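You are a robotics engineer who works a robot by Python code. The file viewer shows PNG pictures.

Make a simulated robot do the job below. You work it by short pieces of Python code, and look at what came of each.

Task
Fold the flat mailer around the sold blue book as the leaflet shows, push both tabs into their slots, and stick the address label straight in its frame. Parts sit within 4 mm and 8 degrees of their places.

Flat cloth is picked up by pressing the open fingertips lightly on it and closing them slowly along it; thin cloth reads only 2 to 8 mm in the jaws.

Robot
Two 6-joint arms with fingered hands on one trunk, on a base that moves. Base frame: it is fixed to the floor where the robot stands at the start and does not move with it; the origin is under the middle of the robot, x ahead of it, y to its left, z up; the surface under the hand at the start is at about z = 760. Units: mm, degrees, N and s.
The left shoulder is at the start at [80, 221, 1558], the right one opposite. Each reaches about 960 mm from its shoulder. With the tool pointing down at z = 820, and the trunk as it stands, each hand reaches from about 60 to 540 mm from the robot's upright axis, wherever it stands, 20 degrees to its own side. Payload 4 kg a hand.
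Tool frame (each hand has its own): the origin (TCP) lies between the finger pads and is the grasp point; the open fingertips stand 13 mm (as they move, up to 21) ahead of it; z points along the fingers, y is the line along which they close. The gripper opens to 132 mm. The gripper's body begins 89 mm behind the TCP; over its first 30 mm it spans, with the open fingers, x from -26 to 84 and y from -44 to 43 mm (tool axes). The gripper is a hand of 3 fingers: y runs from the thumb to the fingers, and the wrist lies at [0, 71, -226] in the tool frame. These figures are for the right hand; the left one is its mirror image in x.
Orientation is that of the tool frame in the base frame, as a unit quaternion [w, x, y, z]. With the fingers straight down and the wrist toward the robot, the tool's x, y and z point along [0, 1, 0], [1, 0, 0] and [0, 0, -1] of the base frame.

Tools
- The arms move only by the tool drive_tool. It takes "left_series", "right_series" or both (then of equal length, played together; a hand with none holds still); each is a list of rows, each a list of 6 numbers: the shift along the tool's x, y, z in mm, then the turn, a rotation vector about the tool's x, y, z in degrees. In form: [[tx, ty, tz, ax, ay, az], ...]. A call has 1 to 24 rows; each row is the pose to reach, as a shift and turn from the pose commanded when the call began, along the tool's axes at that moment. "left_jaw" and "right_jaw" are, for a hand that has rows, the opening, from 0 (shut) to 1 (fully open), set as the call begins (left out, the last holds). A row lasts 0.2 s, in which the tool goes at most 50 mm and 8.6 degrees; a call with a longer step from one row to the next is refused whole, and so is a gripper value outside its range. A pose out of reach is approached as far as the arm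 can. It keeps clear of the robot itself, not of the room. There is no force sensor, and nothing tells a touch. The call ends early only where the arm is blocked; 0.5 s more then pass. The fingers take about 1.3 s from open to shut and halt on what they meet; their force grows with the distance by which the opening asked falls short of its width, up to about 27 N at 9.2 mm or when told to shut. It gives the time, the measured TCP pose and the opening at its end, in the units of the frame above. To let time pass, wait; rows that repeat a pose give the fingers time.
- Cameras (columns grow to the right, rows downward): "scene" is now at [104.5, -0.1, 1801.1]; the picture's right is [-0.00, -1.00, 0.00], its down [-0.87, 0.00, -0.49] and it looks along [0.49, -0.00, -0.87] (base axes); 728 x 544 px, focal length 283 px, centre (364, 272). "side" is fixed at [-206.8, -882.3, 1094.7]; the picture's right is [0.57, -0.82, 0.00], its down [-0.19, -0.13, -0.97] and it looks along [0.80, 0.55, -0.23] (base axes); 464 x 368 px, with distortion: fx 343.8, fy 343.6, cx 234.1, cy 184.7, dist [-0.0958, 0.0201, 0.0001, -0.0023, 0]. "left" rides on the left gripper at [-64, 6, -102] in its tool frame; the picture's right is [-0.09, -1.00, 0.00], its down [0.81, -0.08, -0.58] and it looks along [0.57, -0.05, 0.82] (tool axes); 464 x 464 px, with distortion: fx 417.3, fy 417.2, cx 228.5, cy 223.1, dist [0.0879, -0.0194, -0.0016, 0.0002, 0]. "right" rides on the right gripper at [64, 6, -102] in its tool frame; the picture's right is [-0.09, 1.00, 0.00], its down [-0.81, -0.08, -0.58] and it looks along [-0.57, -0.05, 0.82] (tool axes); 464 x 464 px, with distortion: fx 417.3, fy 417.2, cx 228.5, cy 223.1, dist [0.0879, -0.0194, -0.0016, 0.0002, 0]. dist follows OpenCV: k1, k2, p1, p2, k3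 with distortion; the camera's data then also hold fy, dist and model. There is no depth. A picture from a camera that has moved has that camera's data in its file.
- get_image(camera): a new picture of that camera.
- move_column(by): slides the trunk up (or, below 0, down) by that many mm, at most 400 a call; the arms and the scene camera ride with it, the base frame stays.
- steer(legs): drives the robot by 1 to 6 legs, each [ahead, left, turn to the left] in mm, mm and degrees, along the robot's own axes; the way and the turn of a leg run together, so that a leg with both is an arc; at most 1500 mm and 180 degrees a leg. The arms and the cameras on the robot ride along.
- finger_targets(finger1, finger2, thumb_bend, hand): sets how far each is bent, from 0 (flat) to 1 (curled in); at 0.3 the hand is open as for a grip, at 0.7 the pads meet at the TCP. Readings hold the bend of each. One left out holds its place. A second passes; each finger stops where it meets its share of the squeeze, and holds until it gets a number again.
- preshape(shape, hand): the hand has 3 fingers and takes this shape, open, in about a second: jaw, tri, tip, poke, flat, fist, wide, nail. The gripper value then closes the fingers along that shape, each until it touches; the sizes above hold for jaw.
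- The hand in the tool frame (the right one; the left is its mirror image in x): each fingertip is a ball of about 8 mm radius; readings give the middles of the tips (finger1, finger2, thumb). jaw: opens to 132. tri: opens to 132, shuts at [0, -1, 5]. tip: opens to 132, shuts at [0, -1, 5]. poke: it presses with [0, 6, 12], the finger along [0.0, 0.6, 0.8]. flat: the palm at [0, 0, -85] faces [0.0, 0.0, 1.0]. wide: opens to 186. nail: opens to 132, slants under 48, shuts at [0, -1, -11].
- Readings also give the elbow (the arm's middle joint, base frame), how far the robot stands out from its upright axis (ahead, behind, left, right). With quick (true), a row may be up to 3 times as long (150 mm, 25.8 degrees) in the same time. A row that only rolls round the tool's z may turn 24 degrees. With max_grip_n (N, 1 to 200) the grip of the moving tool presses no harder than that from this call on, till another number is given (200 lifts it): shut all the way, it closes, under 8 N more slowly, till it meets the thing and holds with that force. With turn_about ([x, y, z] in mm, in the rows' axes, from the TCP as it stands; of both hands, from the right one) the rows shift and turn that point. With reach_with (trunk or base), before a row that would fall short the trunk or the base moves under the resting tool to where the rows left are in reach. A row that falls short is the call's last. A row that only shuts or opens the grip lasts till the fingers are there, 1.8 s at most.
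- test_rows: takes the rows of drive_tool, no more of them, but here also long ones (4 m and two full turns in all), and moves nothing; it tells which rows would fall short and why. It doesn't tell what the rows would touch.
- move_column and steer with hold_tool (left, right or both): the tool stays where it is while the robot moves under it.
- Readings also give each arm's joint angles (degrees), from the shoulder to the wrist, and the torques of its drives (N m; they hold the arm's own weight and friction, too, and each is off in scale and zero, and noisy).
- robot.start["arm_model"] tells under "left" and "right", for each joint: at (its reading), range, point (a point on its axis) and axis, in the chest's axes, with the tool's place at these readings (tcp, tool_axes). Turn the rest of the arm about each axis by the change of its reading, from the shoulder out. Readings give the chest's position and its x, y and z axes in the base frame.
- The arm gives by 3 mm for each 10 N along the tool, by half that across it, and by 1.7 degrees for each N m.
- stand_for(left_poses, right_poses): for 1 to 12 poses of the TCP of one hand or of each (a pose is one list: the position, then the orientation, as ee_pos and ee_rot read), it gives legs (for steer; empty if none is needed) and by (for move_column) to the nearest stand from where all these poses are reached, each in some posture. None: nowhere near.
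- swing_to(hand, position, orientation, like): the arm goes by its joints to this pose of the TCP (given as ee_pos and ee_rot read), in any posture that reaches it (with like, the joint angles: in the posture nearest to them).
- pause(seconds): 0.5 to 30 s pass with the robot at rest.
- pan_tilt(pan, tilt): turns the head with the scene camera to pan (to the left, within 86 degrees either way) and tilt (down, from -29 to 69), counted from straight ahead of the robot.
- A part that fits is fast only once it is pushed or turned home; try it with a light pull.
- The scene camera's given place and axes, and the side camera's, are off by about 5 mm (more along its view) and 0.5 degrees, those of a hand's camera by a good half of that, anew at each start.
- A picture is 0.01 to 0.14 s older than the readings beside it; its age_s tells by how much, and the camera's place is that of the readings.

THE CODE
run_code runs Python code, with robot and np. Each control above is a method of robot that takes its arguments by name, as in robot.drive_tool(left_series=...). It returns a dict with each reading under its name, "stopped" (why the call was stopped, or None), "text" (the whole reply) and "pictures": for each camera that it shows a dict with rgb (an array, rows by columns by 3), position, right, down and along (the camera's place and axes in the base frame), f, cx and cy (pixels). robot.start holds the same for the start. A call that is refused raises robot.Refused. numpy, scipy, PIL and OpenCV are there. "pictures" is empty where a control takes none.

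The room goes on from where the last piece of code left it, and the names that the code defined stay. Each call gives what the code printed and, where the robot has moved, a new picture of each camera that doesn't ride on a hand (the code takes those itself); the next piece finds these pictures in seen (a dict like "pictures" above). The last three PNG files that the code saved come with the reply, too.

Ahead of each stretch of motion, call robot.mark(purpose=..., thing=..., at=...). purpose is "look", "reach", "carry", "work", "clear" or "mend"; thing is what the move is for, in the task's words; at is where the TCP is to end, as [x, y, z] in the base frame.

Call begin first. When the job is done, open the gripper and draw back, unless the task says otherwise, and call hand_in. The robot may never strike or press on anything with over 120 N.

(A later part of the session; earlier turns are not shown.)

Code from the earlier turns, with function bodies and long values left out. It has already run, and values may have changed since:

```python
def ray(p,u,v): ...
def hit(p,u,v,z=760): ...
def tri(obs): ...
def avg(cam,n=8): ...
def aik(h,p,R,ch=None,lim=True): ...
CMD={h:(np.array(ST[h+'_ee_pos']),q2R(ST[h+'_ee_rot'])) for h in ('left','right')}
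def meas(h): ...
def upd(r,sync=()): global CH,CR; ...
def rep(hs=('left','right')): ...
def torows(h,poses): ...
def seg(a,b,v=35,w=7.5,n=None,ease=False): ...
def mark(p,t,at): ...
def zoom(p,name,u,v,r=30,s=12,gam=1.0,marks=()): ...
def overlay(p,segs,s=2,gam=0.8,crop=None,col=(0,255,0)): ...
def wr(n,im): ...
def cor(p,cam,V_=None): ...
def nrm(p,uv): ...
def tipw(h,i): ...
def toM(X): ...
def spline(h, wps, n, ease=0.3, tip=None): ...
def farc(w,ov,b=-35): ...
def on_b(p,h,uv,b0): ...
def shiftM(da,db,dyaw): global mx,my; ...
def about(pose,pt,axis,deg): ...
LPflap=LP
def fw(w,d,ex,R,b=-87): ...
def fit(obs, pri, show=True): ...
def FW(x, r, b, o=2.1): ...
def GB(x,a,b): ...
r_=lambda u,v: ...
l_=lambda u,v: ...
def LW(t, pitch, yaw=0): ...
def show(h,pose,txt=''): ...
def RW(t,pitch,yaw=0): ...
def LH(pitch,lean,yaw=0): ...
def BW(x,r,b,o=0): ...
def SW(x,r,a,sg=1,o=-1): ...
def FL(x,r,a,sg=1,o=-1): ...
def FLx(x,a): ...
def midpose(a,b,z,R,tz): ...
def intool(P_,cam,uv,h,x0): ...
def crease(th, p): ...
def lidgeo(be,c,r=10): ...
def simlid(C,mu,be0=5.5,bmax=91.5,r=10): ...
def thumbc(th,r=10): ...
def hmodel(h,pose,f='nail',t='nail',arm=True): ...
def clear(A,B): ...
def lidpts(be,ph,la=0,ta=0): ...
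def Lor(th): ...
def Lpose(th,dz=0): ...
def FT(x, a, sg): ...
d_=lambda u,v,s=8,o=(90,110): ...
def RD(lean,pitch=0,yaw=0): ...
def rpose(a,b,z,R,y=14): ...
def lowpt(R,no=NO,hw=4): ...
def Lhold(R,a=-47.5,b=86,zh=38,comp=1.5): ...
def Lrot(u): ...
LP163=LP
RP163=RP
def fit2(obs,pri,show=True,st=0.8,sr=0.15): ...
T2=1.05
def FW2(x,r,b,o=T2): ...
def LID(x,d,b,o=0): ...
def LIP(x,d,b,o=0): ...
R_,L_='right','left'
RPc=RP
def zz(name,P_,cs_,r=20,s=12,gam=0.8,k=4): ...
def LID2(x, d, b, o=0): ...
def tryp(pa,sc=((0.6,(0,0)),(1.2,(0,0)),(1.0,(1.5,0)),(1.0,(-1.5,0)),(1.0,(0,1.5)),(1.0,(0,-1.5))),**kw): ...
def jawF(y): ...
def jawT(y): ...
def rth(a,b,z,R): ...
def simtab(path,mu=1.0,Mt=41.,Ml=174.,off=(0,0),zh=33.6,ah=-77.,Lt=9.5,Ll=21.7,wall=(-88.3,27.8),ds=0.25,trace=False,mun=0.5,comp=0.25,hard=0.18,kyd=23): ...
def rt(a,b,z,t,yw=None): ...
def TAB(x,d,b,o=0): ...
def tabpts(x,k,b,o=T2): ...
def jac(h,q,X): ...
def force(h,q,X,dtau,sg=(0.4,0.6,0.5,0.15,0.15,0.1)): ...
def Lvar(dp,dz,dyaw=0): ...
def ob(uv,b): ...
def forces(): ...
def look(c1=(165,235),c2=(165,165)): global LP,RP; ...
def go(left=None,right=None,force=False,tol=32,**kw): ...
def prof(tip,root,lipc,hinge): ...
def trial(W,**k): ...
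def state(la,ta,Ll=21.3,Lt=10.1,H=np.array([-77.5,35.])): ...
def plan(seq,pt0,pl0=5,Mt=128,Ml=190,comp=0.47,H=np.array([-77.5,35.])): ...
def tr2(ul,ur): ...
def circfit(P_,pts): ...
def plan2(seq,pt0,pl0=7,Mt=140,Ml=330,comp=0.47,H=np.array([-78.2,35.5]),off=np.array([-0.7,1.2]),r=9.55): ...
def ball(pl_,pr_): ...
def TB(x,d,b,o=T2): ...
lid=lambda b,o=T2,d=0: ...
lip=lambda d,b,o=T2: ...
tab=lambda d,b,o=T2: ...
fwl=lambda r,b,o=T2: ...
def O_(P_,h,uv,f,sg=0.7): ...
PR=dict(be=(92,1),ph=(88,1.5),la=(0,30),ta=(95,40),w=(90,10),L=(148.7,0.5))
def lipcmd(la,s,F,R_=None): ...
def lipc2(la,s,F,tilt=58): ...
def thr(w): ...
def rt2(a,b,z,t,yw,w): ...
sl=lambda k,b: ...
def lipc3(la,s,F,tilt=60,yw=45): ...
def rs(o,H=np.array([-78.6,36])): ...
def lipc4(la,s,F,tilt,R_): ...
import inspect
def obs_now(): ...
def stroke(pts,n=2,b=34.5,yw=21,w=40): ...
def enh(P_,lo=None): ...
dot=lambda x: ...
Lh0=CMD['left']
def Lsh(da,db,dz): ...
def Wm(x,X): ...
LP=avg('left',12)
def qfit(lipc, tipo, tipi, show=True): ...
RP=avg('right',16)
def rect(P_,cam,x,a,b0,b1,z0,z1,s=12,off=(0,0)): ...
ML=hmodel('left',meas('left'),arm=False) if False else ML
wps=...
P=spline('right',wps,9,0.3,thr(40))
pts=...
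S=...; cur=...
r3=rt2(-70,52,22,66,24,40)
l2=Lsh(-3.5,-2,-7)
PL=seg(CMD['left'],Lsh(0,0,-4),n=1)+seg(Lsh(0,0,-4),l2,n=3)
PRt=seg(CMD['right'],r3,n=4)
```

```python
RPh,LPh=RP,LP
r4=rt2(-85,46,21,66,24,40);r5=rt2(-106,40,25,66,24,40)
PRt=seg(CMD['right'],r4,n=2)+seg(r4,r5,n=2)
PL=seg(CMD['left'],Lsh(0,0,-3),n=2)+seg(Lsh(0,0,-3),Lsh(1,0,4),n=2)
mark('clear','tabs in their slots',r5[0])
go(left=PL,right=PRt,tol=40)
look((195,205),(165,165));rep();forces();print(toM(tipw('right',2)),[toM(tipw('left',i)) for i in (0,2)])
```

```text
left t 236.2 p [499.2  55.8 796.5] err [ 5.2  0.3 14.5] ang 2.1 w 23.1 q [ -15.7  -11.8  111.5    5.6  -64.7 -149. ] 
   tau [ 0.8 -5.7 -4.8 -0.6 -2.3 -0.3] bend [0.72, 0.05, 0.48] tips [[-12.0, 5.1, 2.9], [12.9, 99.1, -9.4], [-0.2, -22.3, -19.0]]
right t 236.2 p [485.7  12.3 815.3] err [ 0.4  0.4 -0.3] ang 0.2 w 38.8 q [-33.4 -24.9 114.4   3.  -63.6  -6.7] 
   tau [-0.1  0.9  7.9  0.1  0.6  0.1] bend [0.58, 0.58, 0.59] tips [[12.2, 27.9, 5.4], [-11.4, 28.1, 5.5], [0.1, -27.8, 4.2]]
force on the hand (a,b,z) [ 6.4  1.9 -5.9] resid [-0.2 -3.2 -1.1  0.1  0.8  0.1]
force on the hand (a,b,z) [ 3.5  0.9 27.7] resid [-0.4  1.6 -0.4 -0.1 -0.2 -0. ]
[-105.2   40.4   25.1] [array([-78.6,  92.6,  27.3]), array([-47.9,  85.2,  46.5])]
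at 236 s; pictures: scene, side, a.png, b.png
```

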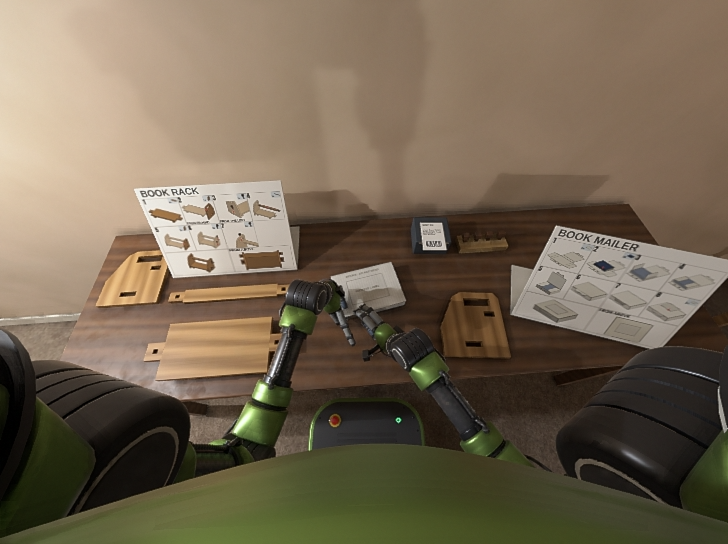

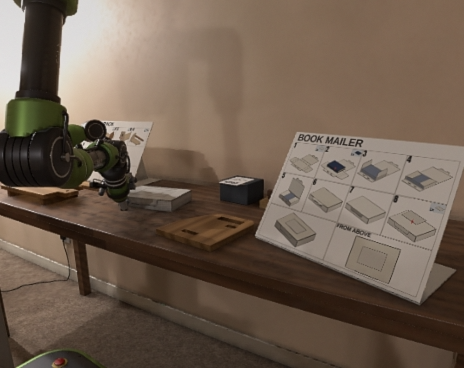

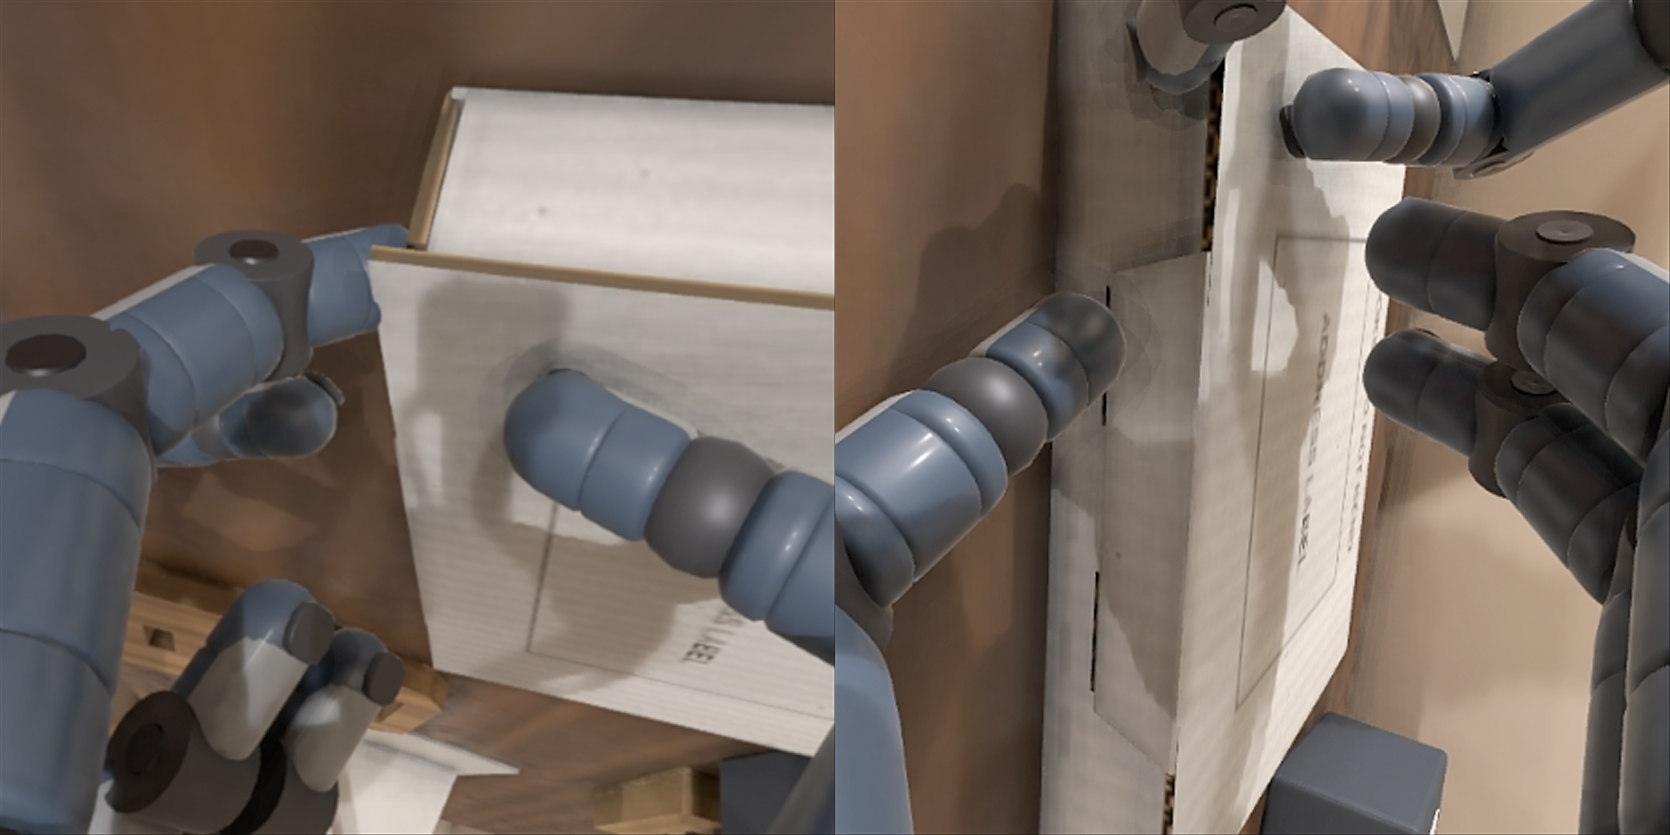

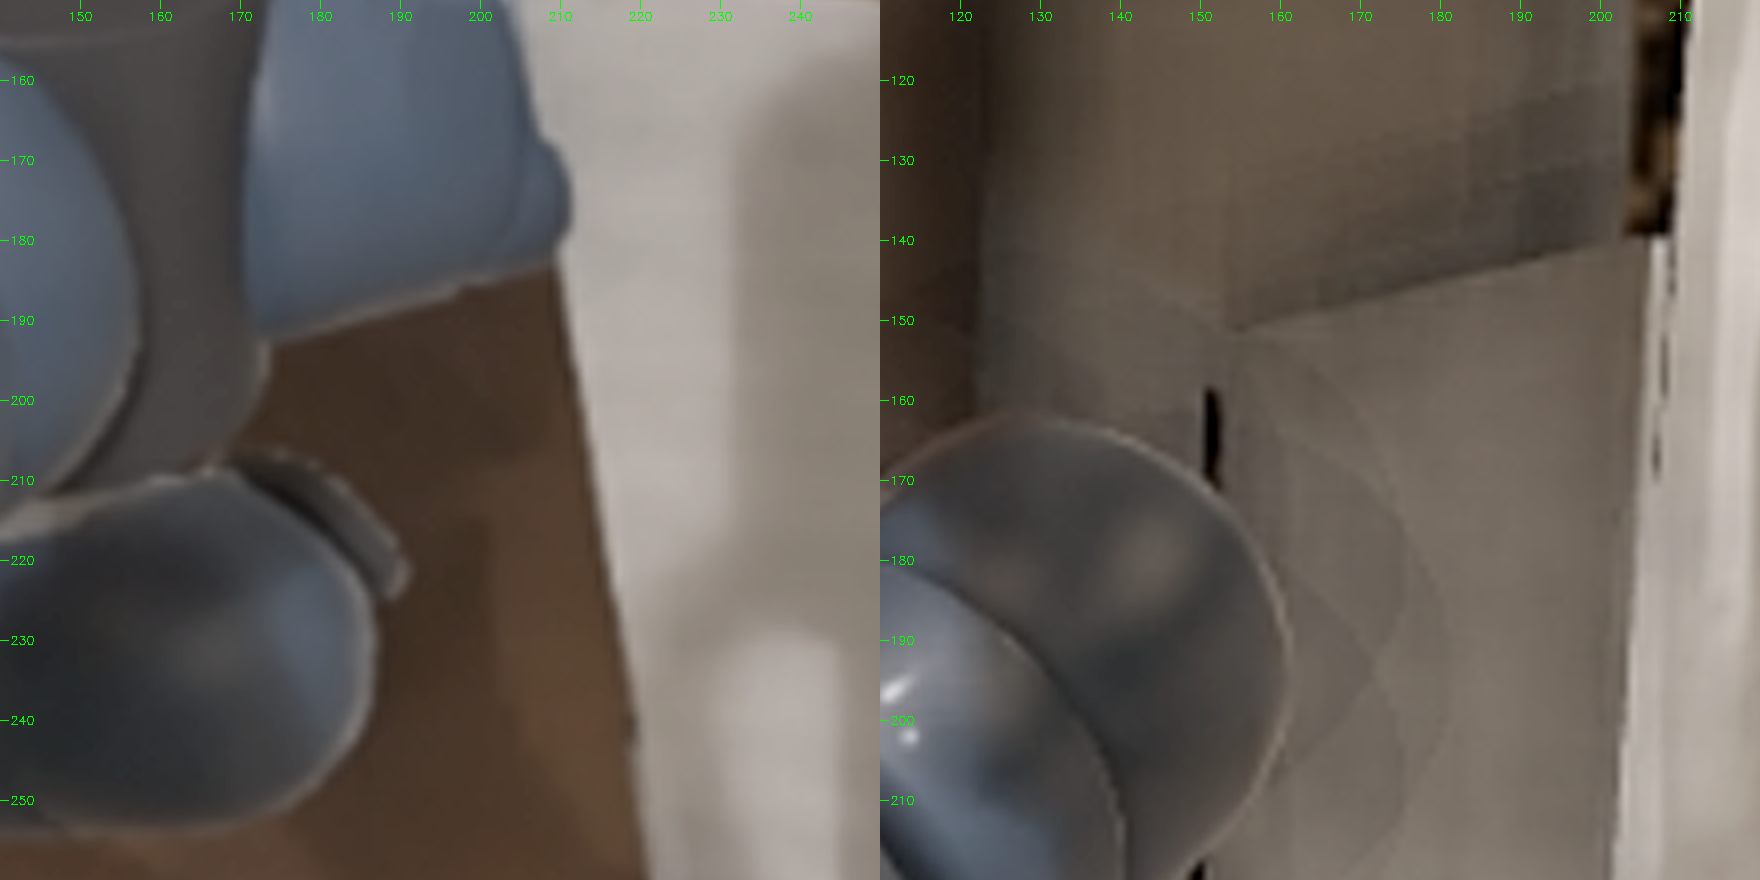

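```python
RPlat,LPlat=RP,LP
l5=Lsh(6,0,25)
mark('clear','mailer',l5[0])
upd(robot.finger_targets(finger1=0.56,hand='left'))
go(left=seg(CMD['left'],l5,n=4),tol=40)
look((195,205),(165,165));rep(('left',));forces();print([toM(tipw('left',i)) for i in (0,2)])
```

```text
left t 238.4 p [498.4  55.8 802.8] err [-0.5 -1.  -0.2] ang 0.3 w 45.2 q [ -15.2  -10.9  112.2    6.5  -68.1 -149.3] 
   tau [2.8 6.6 6.5 0.4 0.5 0.4] bend [0.56, 0.05, 0.48] tips [[-12.5, 30.9, 5.1], [12.9, 99.1, -9.4], [0.1, -22.8, -20.0]]
force on the hand (a,b,z) [ 5.6  1.8 -5.1] resid [-0.2 -3.1 -1.   0.1  0.7  0.1]
force on the hand (a,b,z) [-0.4  0.5  1.3] resid [ 0.5  1.9 -0.9  0.1 -0.3  0.1]
[array([-104.9,   96.7,   37.2]), array([-47.5,  85.2,  52.8])]
at 238 s; pictures: scene, side, a.png, b.png
```

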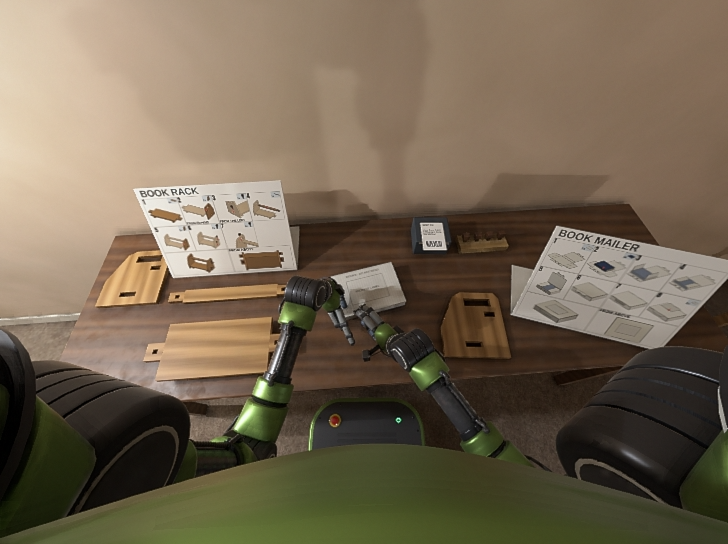

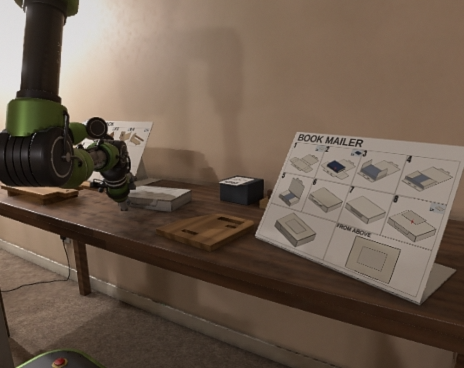

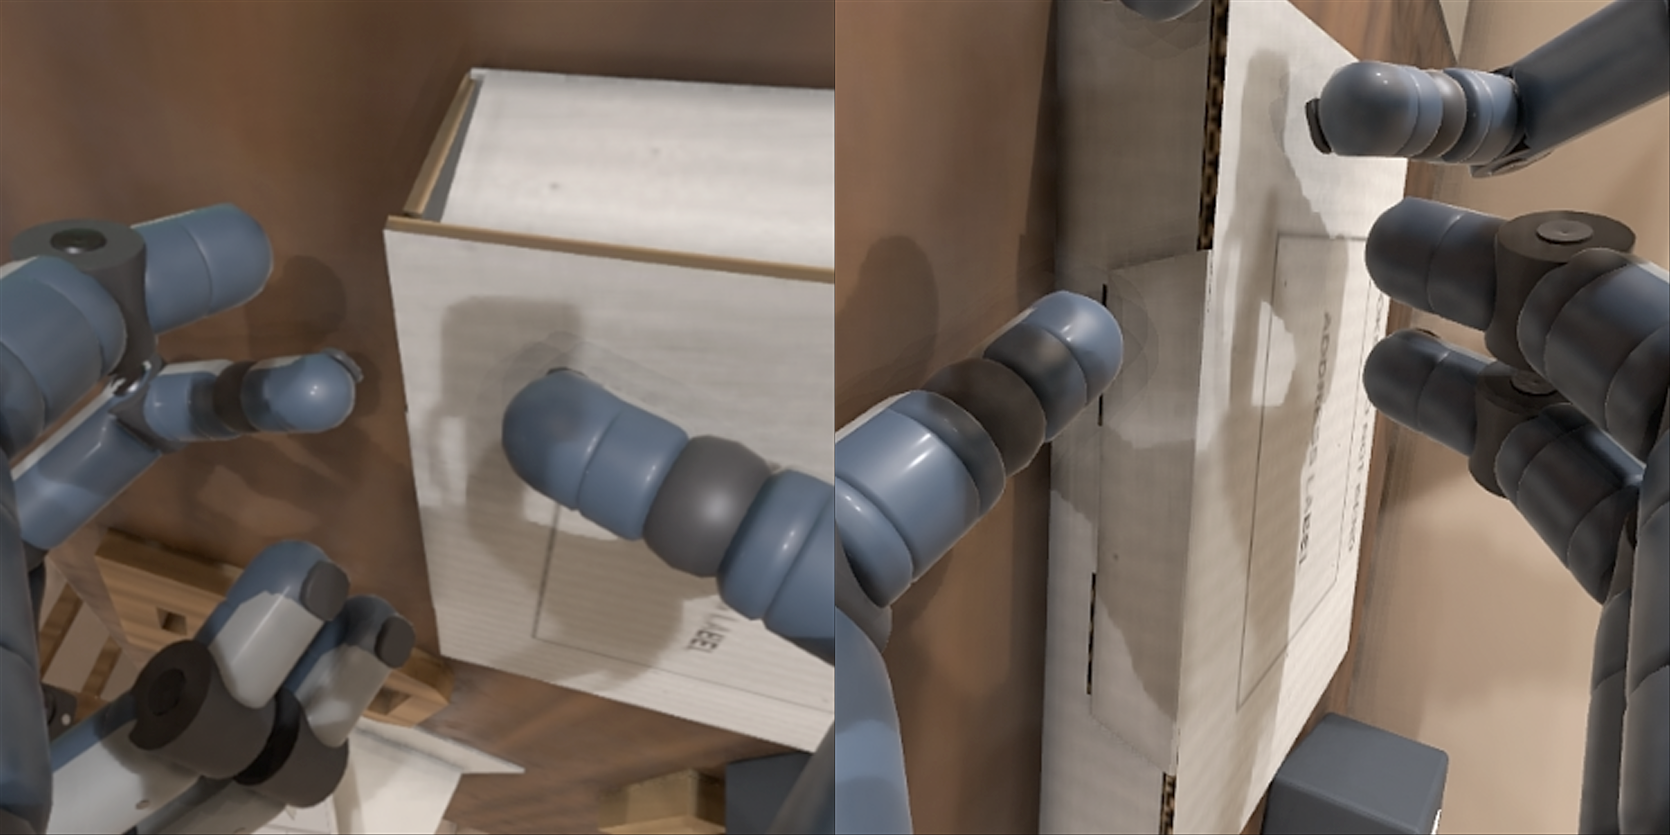

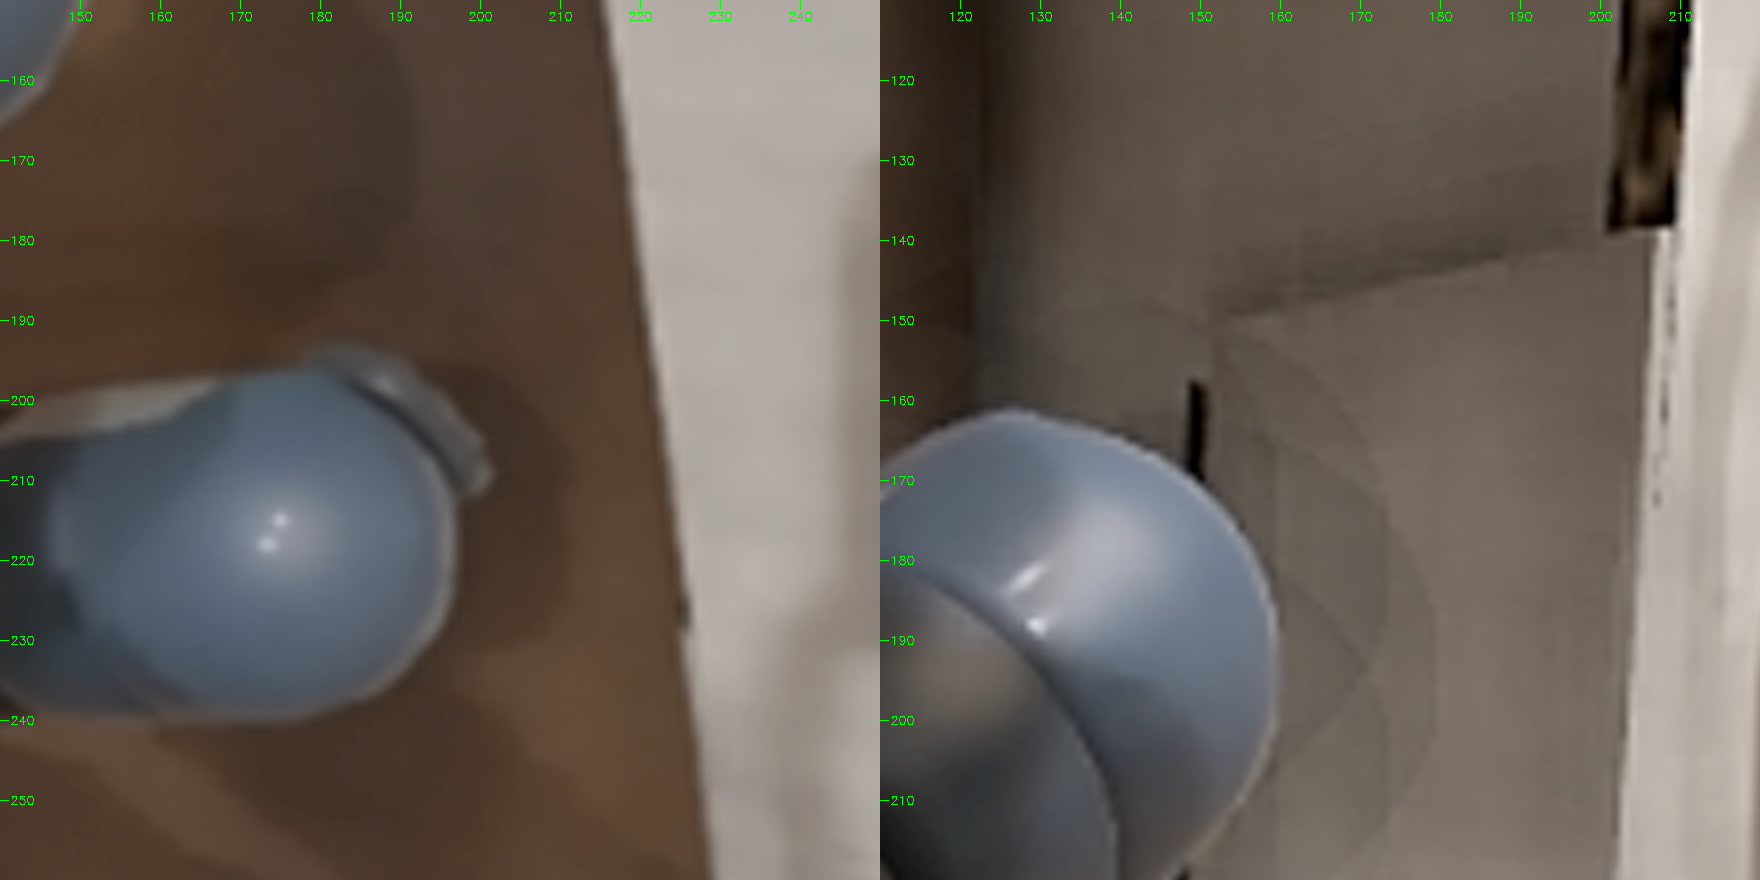

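```python
LP=avg('left',12);RP=avg('right',12);LPfree,RPfree=LP,RP
zz('a.png',LP,[(215,126),(226,228),(245,364),(263,41),(228,118),(296,354),(241,337),(245,121)],r=14,s=16,gam=0.7)
zz('b.png',RP,[(206,139),(186,430),(224,393),(247,132),(286,363),(143,319),(141,386),(150,158)],r=14,s=16)
S_=avg('scene',12);wr('c.png',overlay(S_,[],7,crop=(320,200,560,335)))
```

```text
at 238 s; pictures: a.png, b.png, c.png
```

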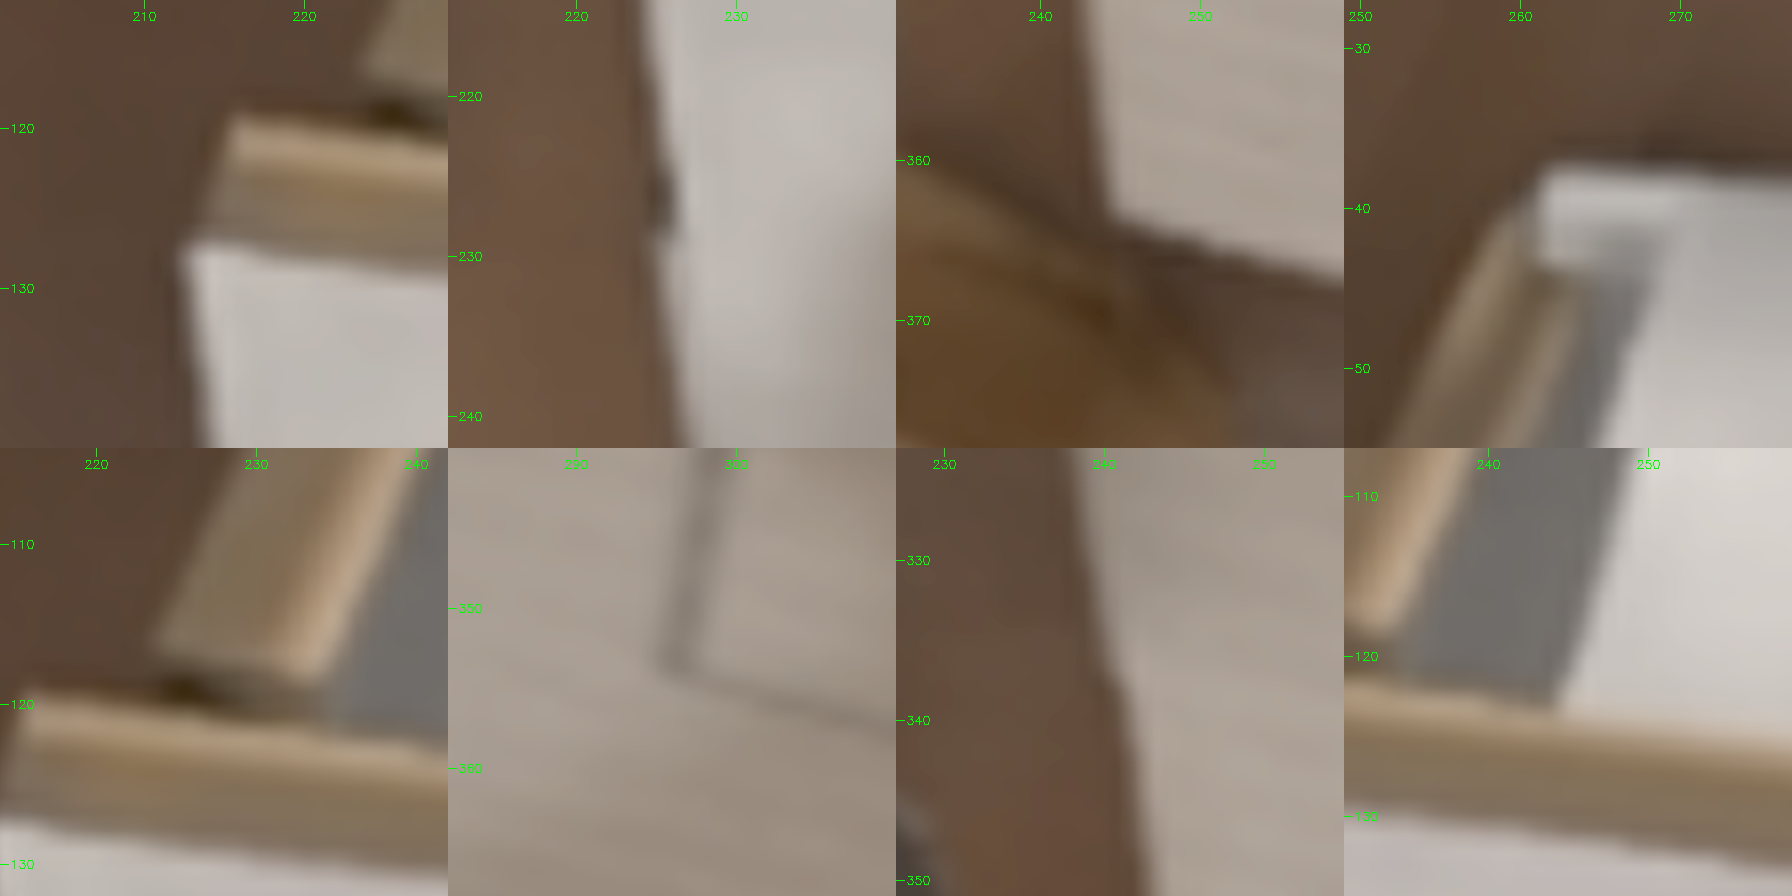

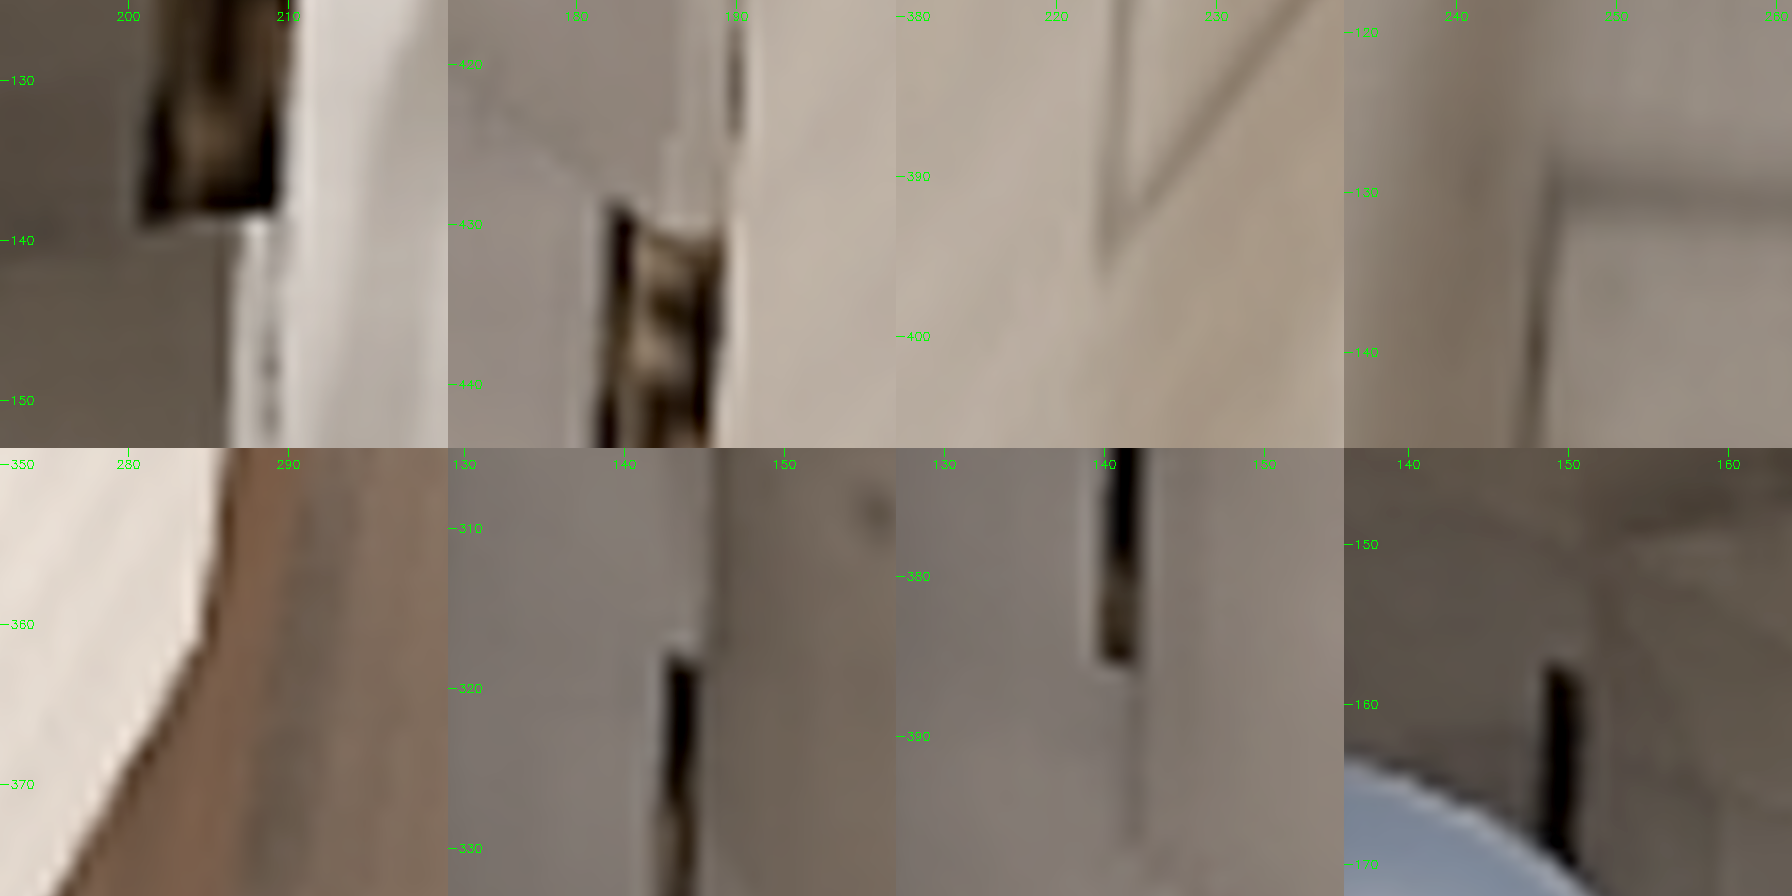

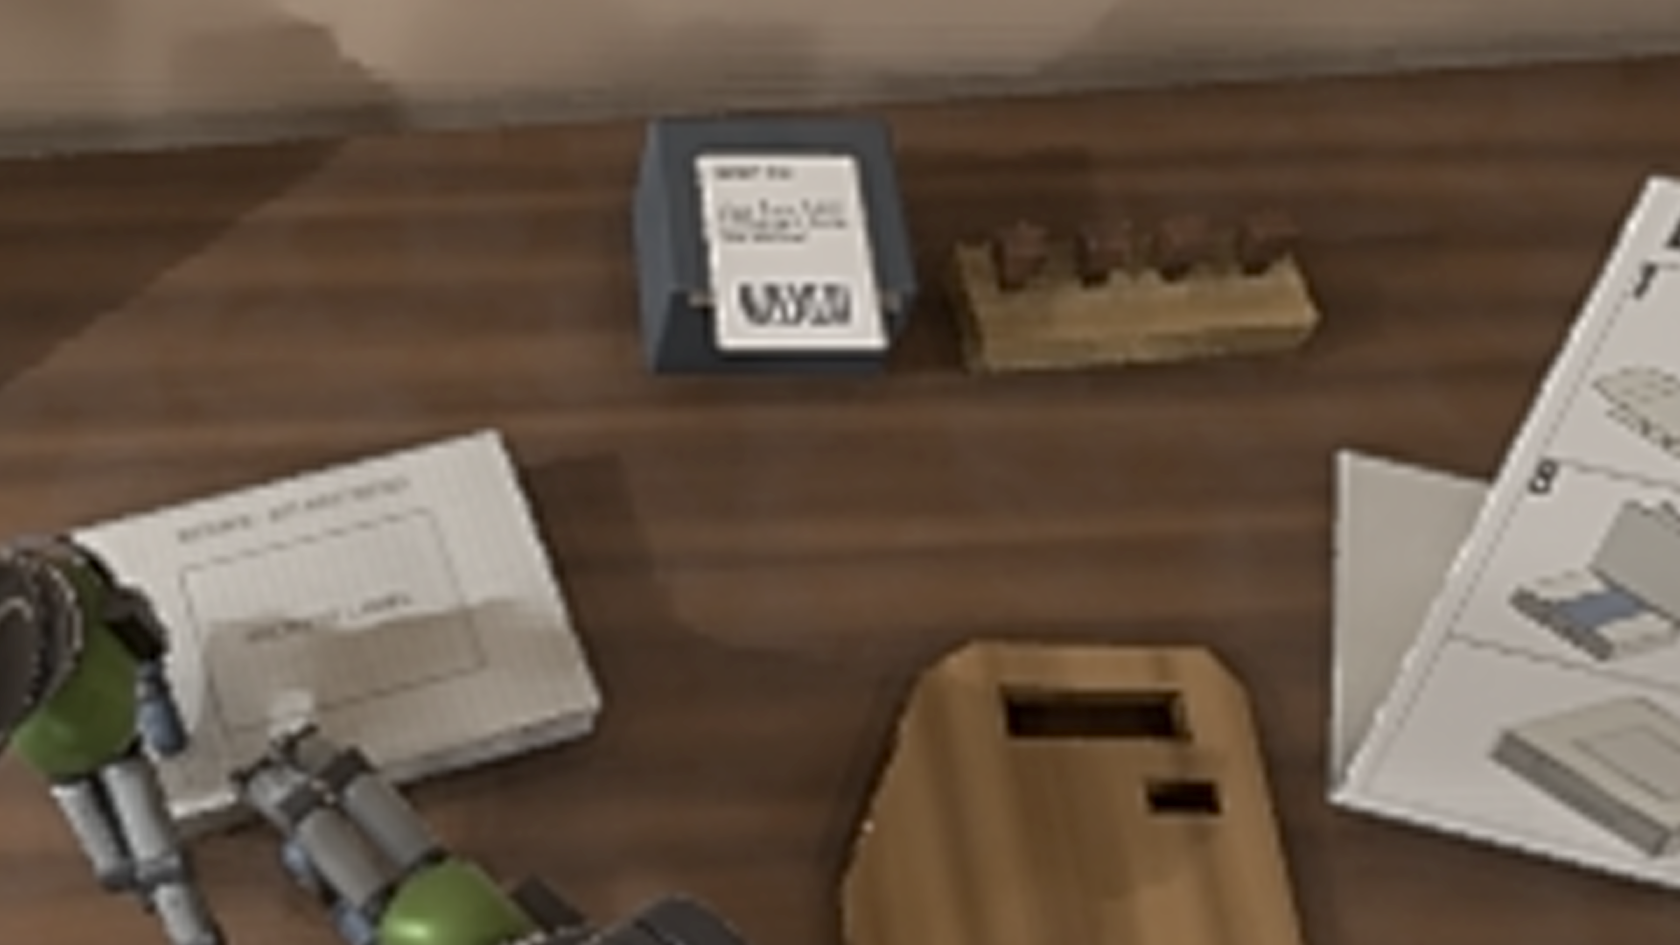

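```python
FRM=lambda sa,sb:(lambda x:LID(x,x['fc']-sa*x['fa'],sb*x['fb'],T2))
obs=[O_(LP,L_,(212.3,127.2),lid(105.5)),O_(LP,L_,(244.5,363.3),lid(-105.5)),O_(LP,L_,(226.3,228.3),lid(56.2),1.2),
 O_(LP,L_,(223.3,116.7),fwl(34.3,105.5)),O_(LP,L_,(234,119),fwl(34.3,105.5,-T2)),O_(LP,L_,(258.5,41),fwl(0,105.5),1.2),
 O_(LP,L_,(296,354),FRM(-1,-1)),O_(RP,R_,(223,394),FRM(-1,-1),1),O_(RP,R_,(246,130),FRM(-1,1),1),
 O_(RP,R_,(209.3,138),lid(56.2)),O_(RP,R_,(186.5,431),lid(-56.2)),O_(RP,R_,(284.6,361),lambda x:LID(x,0,-105.5,T2),1.2),
 O_(RP,R_,(142.6,318),fwl(12.5,-17.1)),O_(RP,R_,(139.5,385.4),fwl(12.5,-47)),O_(RP,R_,(148.5,157.5),fwl(12.5,47)),
 O_(RP,R_,(154,150.7),lip(20.8,50.5),1.5),O_(RP,R_,(143.5,398),lip(20.8,-50.5),1.5)]
for uv,s in (((345.7,281.2),(1,1)),((381.4,272.6),(1,-1)),((389.5,295),(-1,-1))): obs.append(O_(S_,'scene',uv,FRM(*s),0.6))
for uv,m in (((391,261.4),lambda x:LID(x,0,-105.5,T2)),((406,300.8),lid(-105.5))): obs.append(O_(S_,'scene',uv,m,0.6))
x=fit2(obs,dict(PR,la=(95,10),ta=(95,1),w=(88,10),fc=(75,5),fa=(42.5,3),fb=(60.5,3)));xc=x
print(LID(x,x['L'],0),LIP(x,20.8,0,0),LID(x,x['fc'],0,T2))
D_=avg('side',16)
wr('a.png',np.hstack([zoom(S_,None,431,235,26,17,0.8),zoom(D_,None,241,190,26,17,0.8)]))
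```

```text
da=-0.8(0.7) db=-0.3(0.7) dy=0.1(0.2) dz=-0.1(0.3) be=91.7(0.6) ph=88.3(0.6) la=95.8(1.7) ta=95.0(1.0) w=87.4(0.7) L=148.8(0.4) fc=74.3(1.0) fa=42.3(0.9) fb=59.9(0.3) 
 res [1.2, 0.6, 2.3, 1.8, 2.5, 0.3, 0.6, 1.1, 0.5, 0.7, 1.9, 1.1, 0.1, 0.8, 0.6, 1.1, 0.2, 0.1, 0.4, 0.7, 0.6, 0.4] 
 cam [-0.3, 0.4, 0.6, 0.1, 0.0, 0.0, 0.4, -0.4, -0.1, 0.1, 0.1, 0.0, -0.1, -0.0, -0.0, 0.1, -0.0, -0.0]
(np.float64(-77.37938735748112), 0, np.float64(35.951296825898474)) (np.float64(-75.28833326865471), 0, np.float64(15.256672093915476)) (np.float64(-2.9270279222608035), 0, np.float64(37.017433190968745))
at 238 s; pictures: a.png
```

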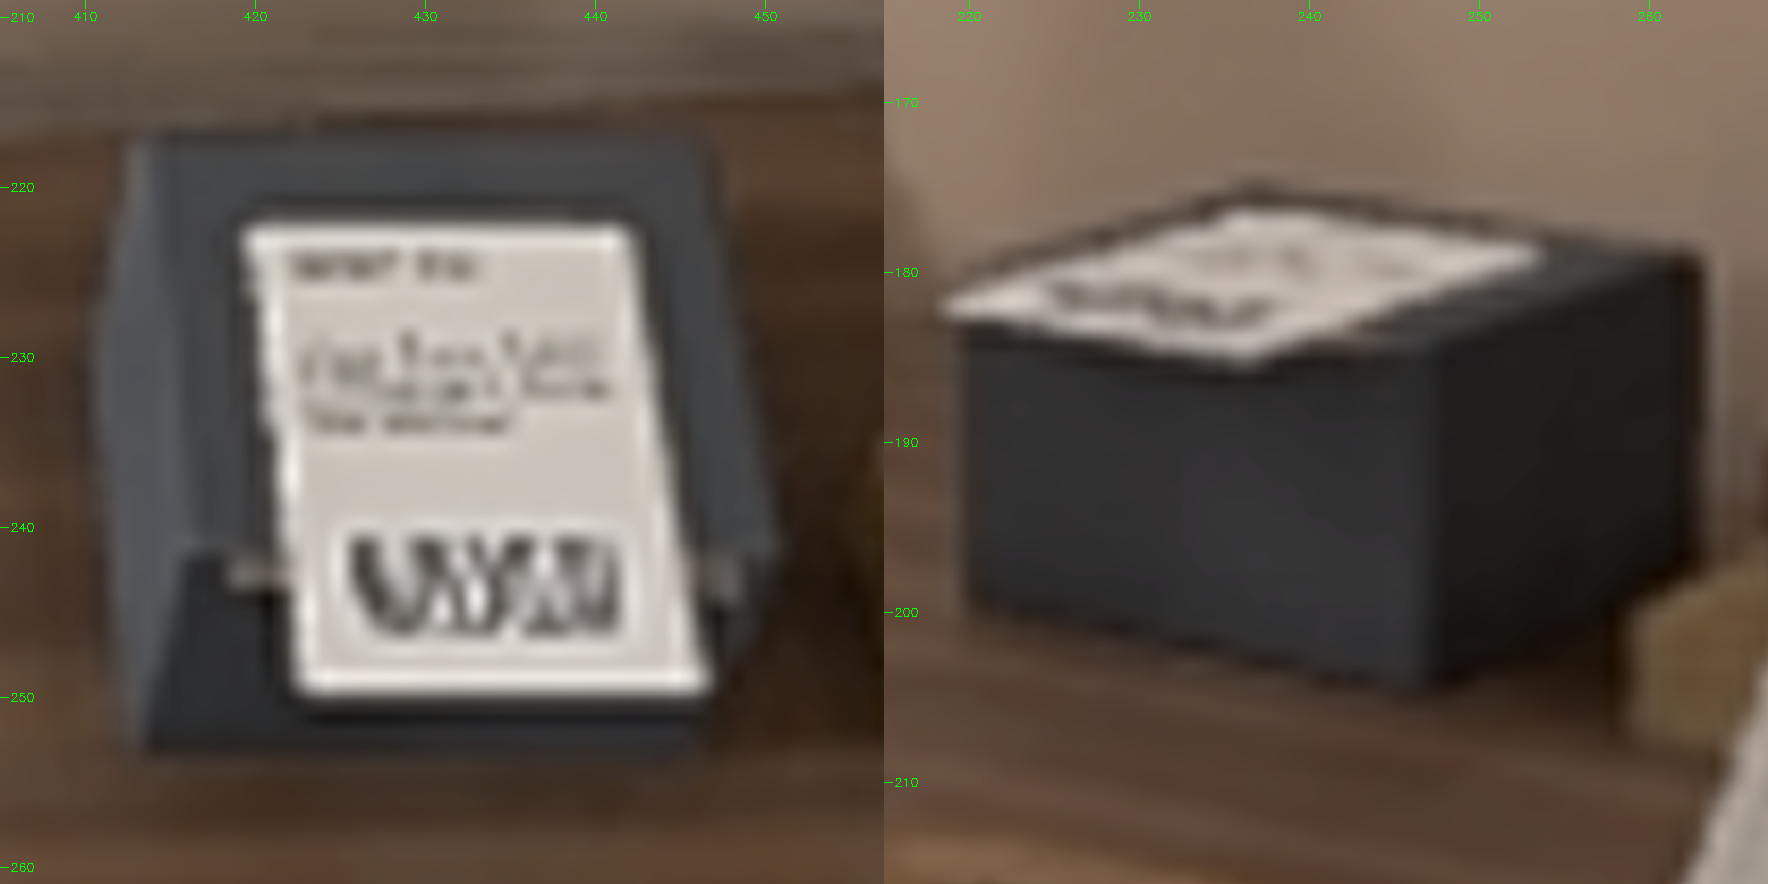

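```python
shiftM(-0.8,-0.3,0.1)
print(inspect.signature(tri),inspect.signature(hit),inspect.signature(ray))
Sc,Dc=cor(S_,'scene'),cor(D_,'side')
def tri2(obs):
    A=np.zeros((3,3));b=np.zeros(3)
    for q,uv in obs:
        n=nrm(q,np.atleast_2d(uv))[0];d=n[0]*q['right']+n[1]*q['down']+n[2]*q['along'] if len(n)==3 else n[0]*q['right']+n[1]*q['down']+q['along'];d/=np.linalg.norm(d)
        M=np.eye(3)-np.outer(d,d);A+=M;b+=M@q['position']
    return np.linalg.solve(A,b)
for n,us,ud in (('FL',(419.3,222.3),(235,176.3)),('FR',(442.2,222.3),(254,178.8)),('NR',(446.9,249.8),(236.5,185.3)),('NL',(422.5,249.8),(218,182)),('boxNL',(415.8,241.7),(219.7,182.5)),('boxNR',(450.8,241.7),(247,184.3)),('boxFR',(446.5,216.8),(263,179)),('boxNLb',(413.3,253.5),(219.7,200)),('boxNRb',(446,253.5),(247,204.7))):
    print(n,tri2([(Sc,us),(Dc,ud)]))
wr('a.png',np.vstack([np.hstack([zoom(LPflap,None,70,350,90,5,0.6),zoom(LP163,None,60,225,90,5,0.6)]),np.hstack([zoom(RP163,None,120,270,90,5,0.6),zoom(RPc,None,335,345,90,5,0.6)])]))
```

```text
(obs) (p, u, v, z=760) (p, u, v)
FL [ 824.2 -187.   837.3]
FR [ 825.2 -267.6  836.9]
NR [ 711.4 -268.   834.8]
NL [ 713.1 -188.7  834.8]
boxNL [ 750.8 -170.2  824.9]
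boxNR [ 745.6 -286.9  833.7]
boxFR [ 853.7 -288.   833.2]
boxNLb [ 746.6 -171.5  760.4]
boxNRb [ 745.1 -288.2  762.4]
at 238 s; pictures: a.png
```

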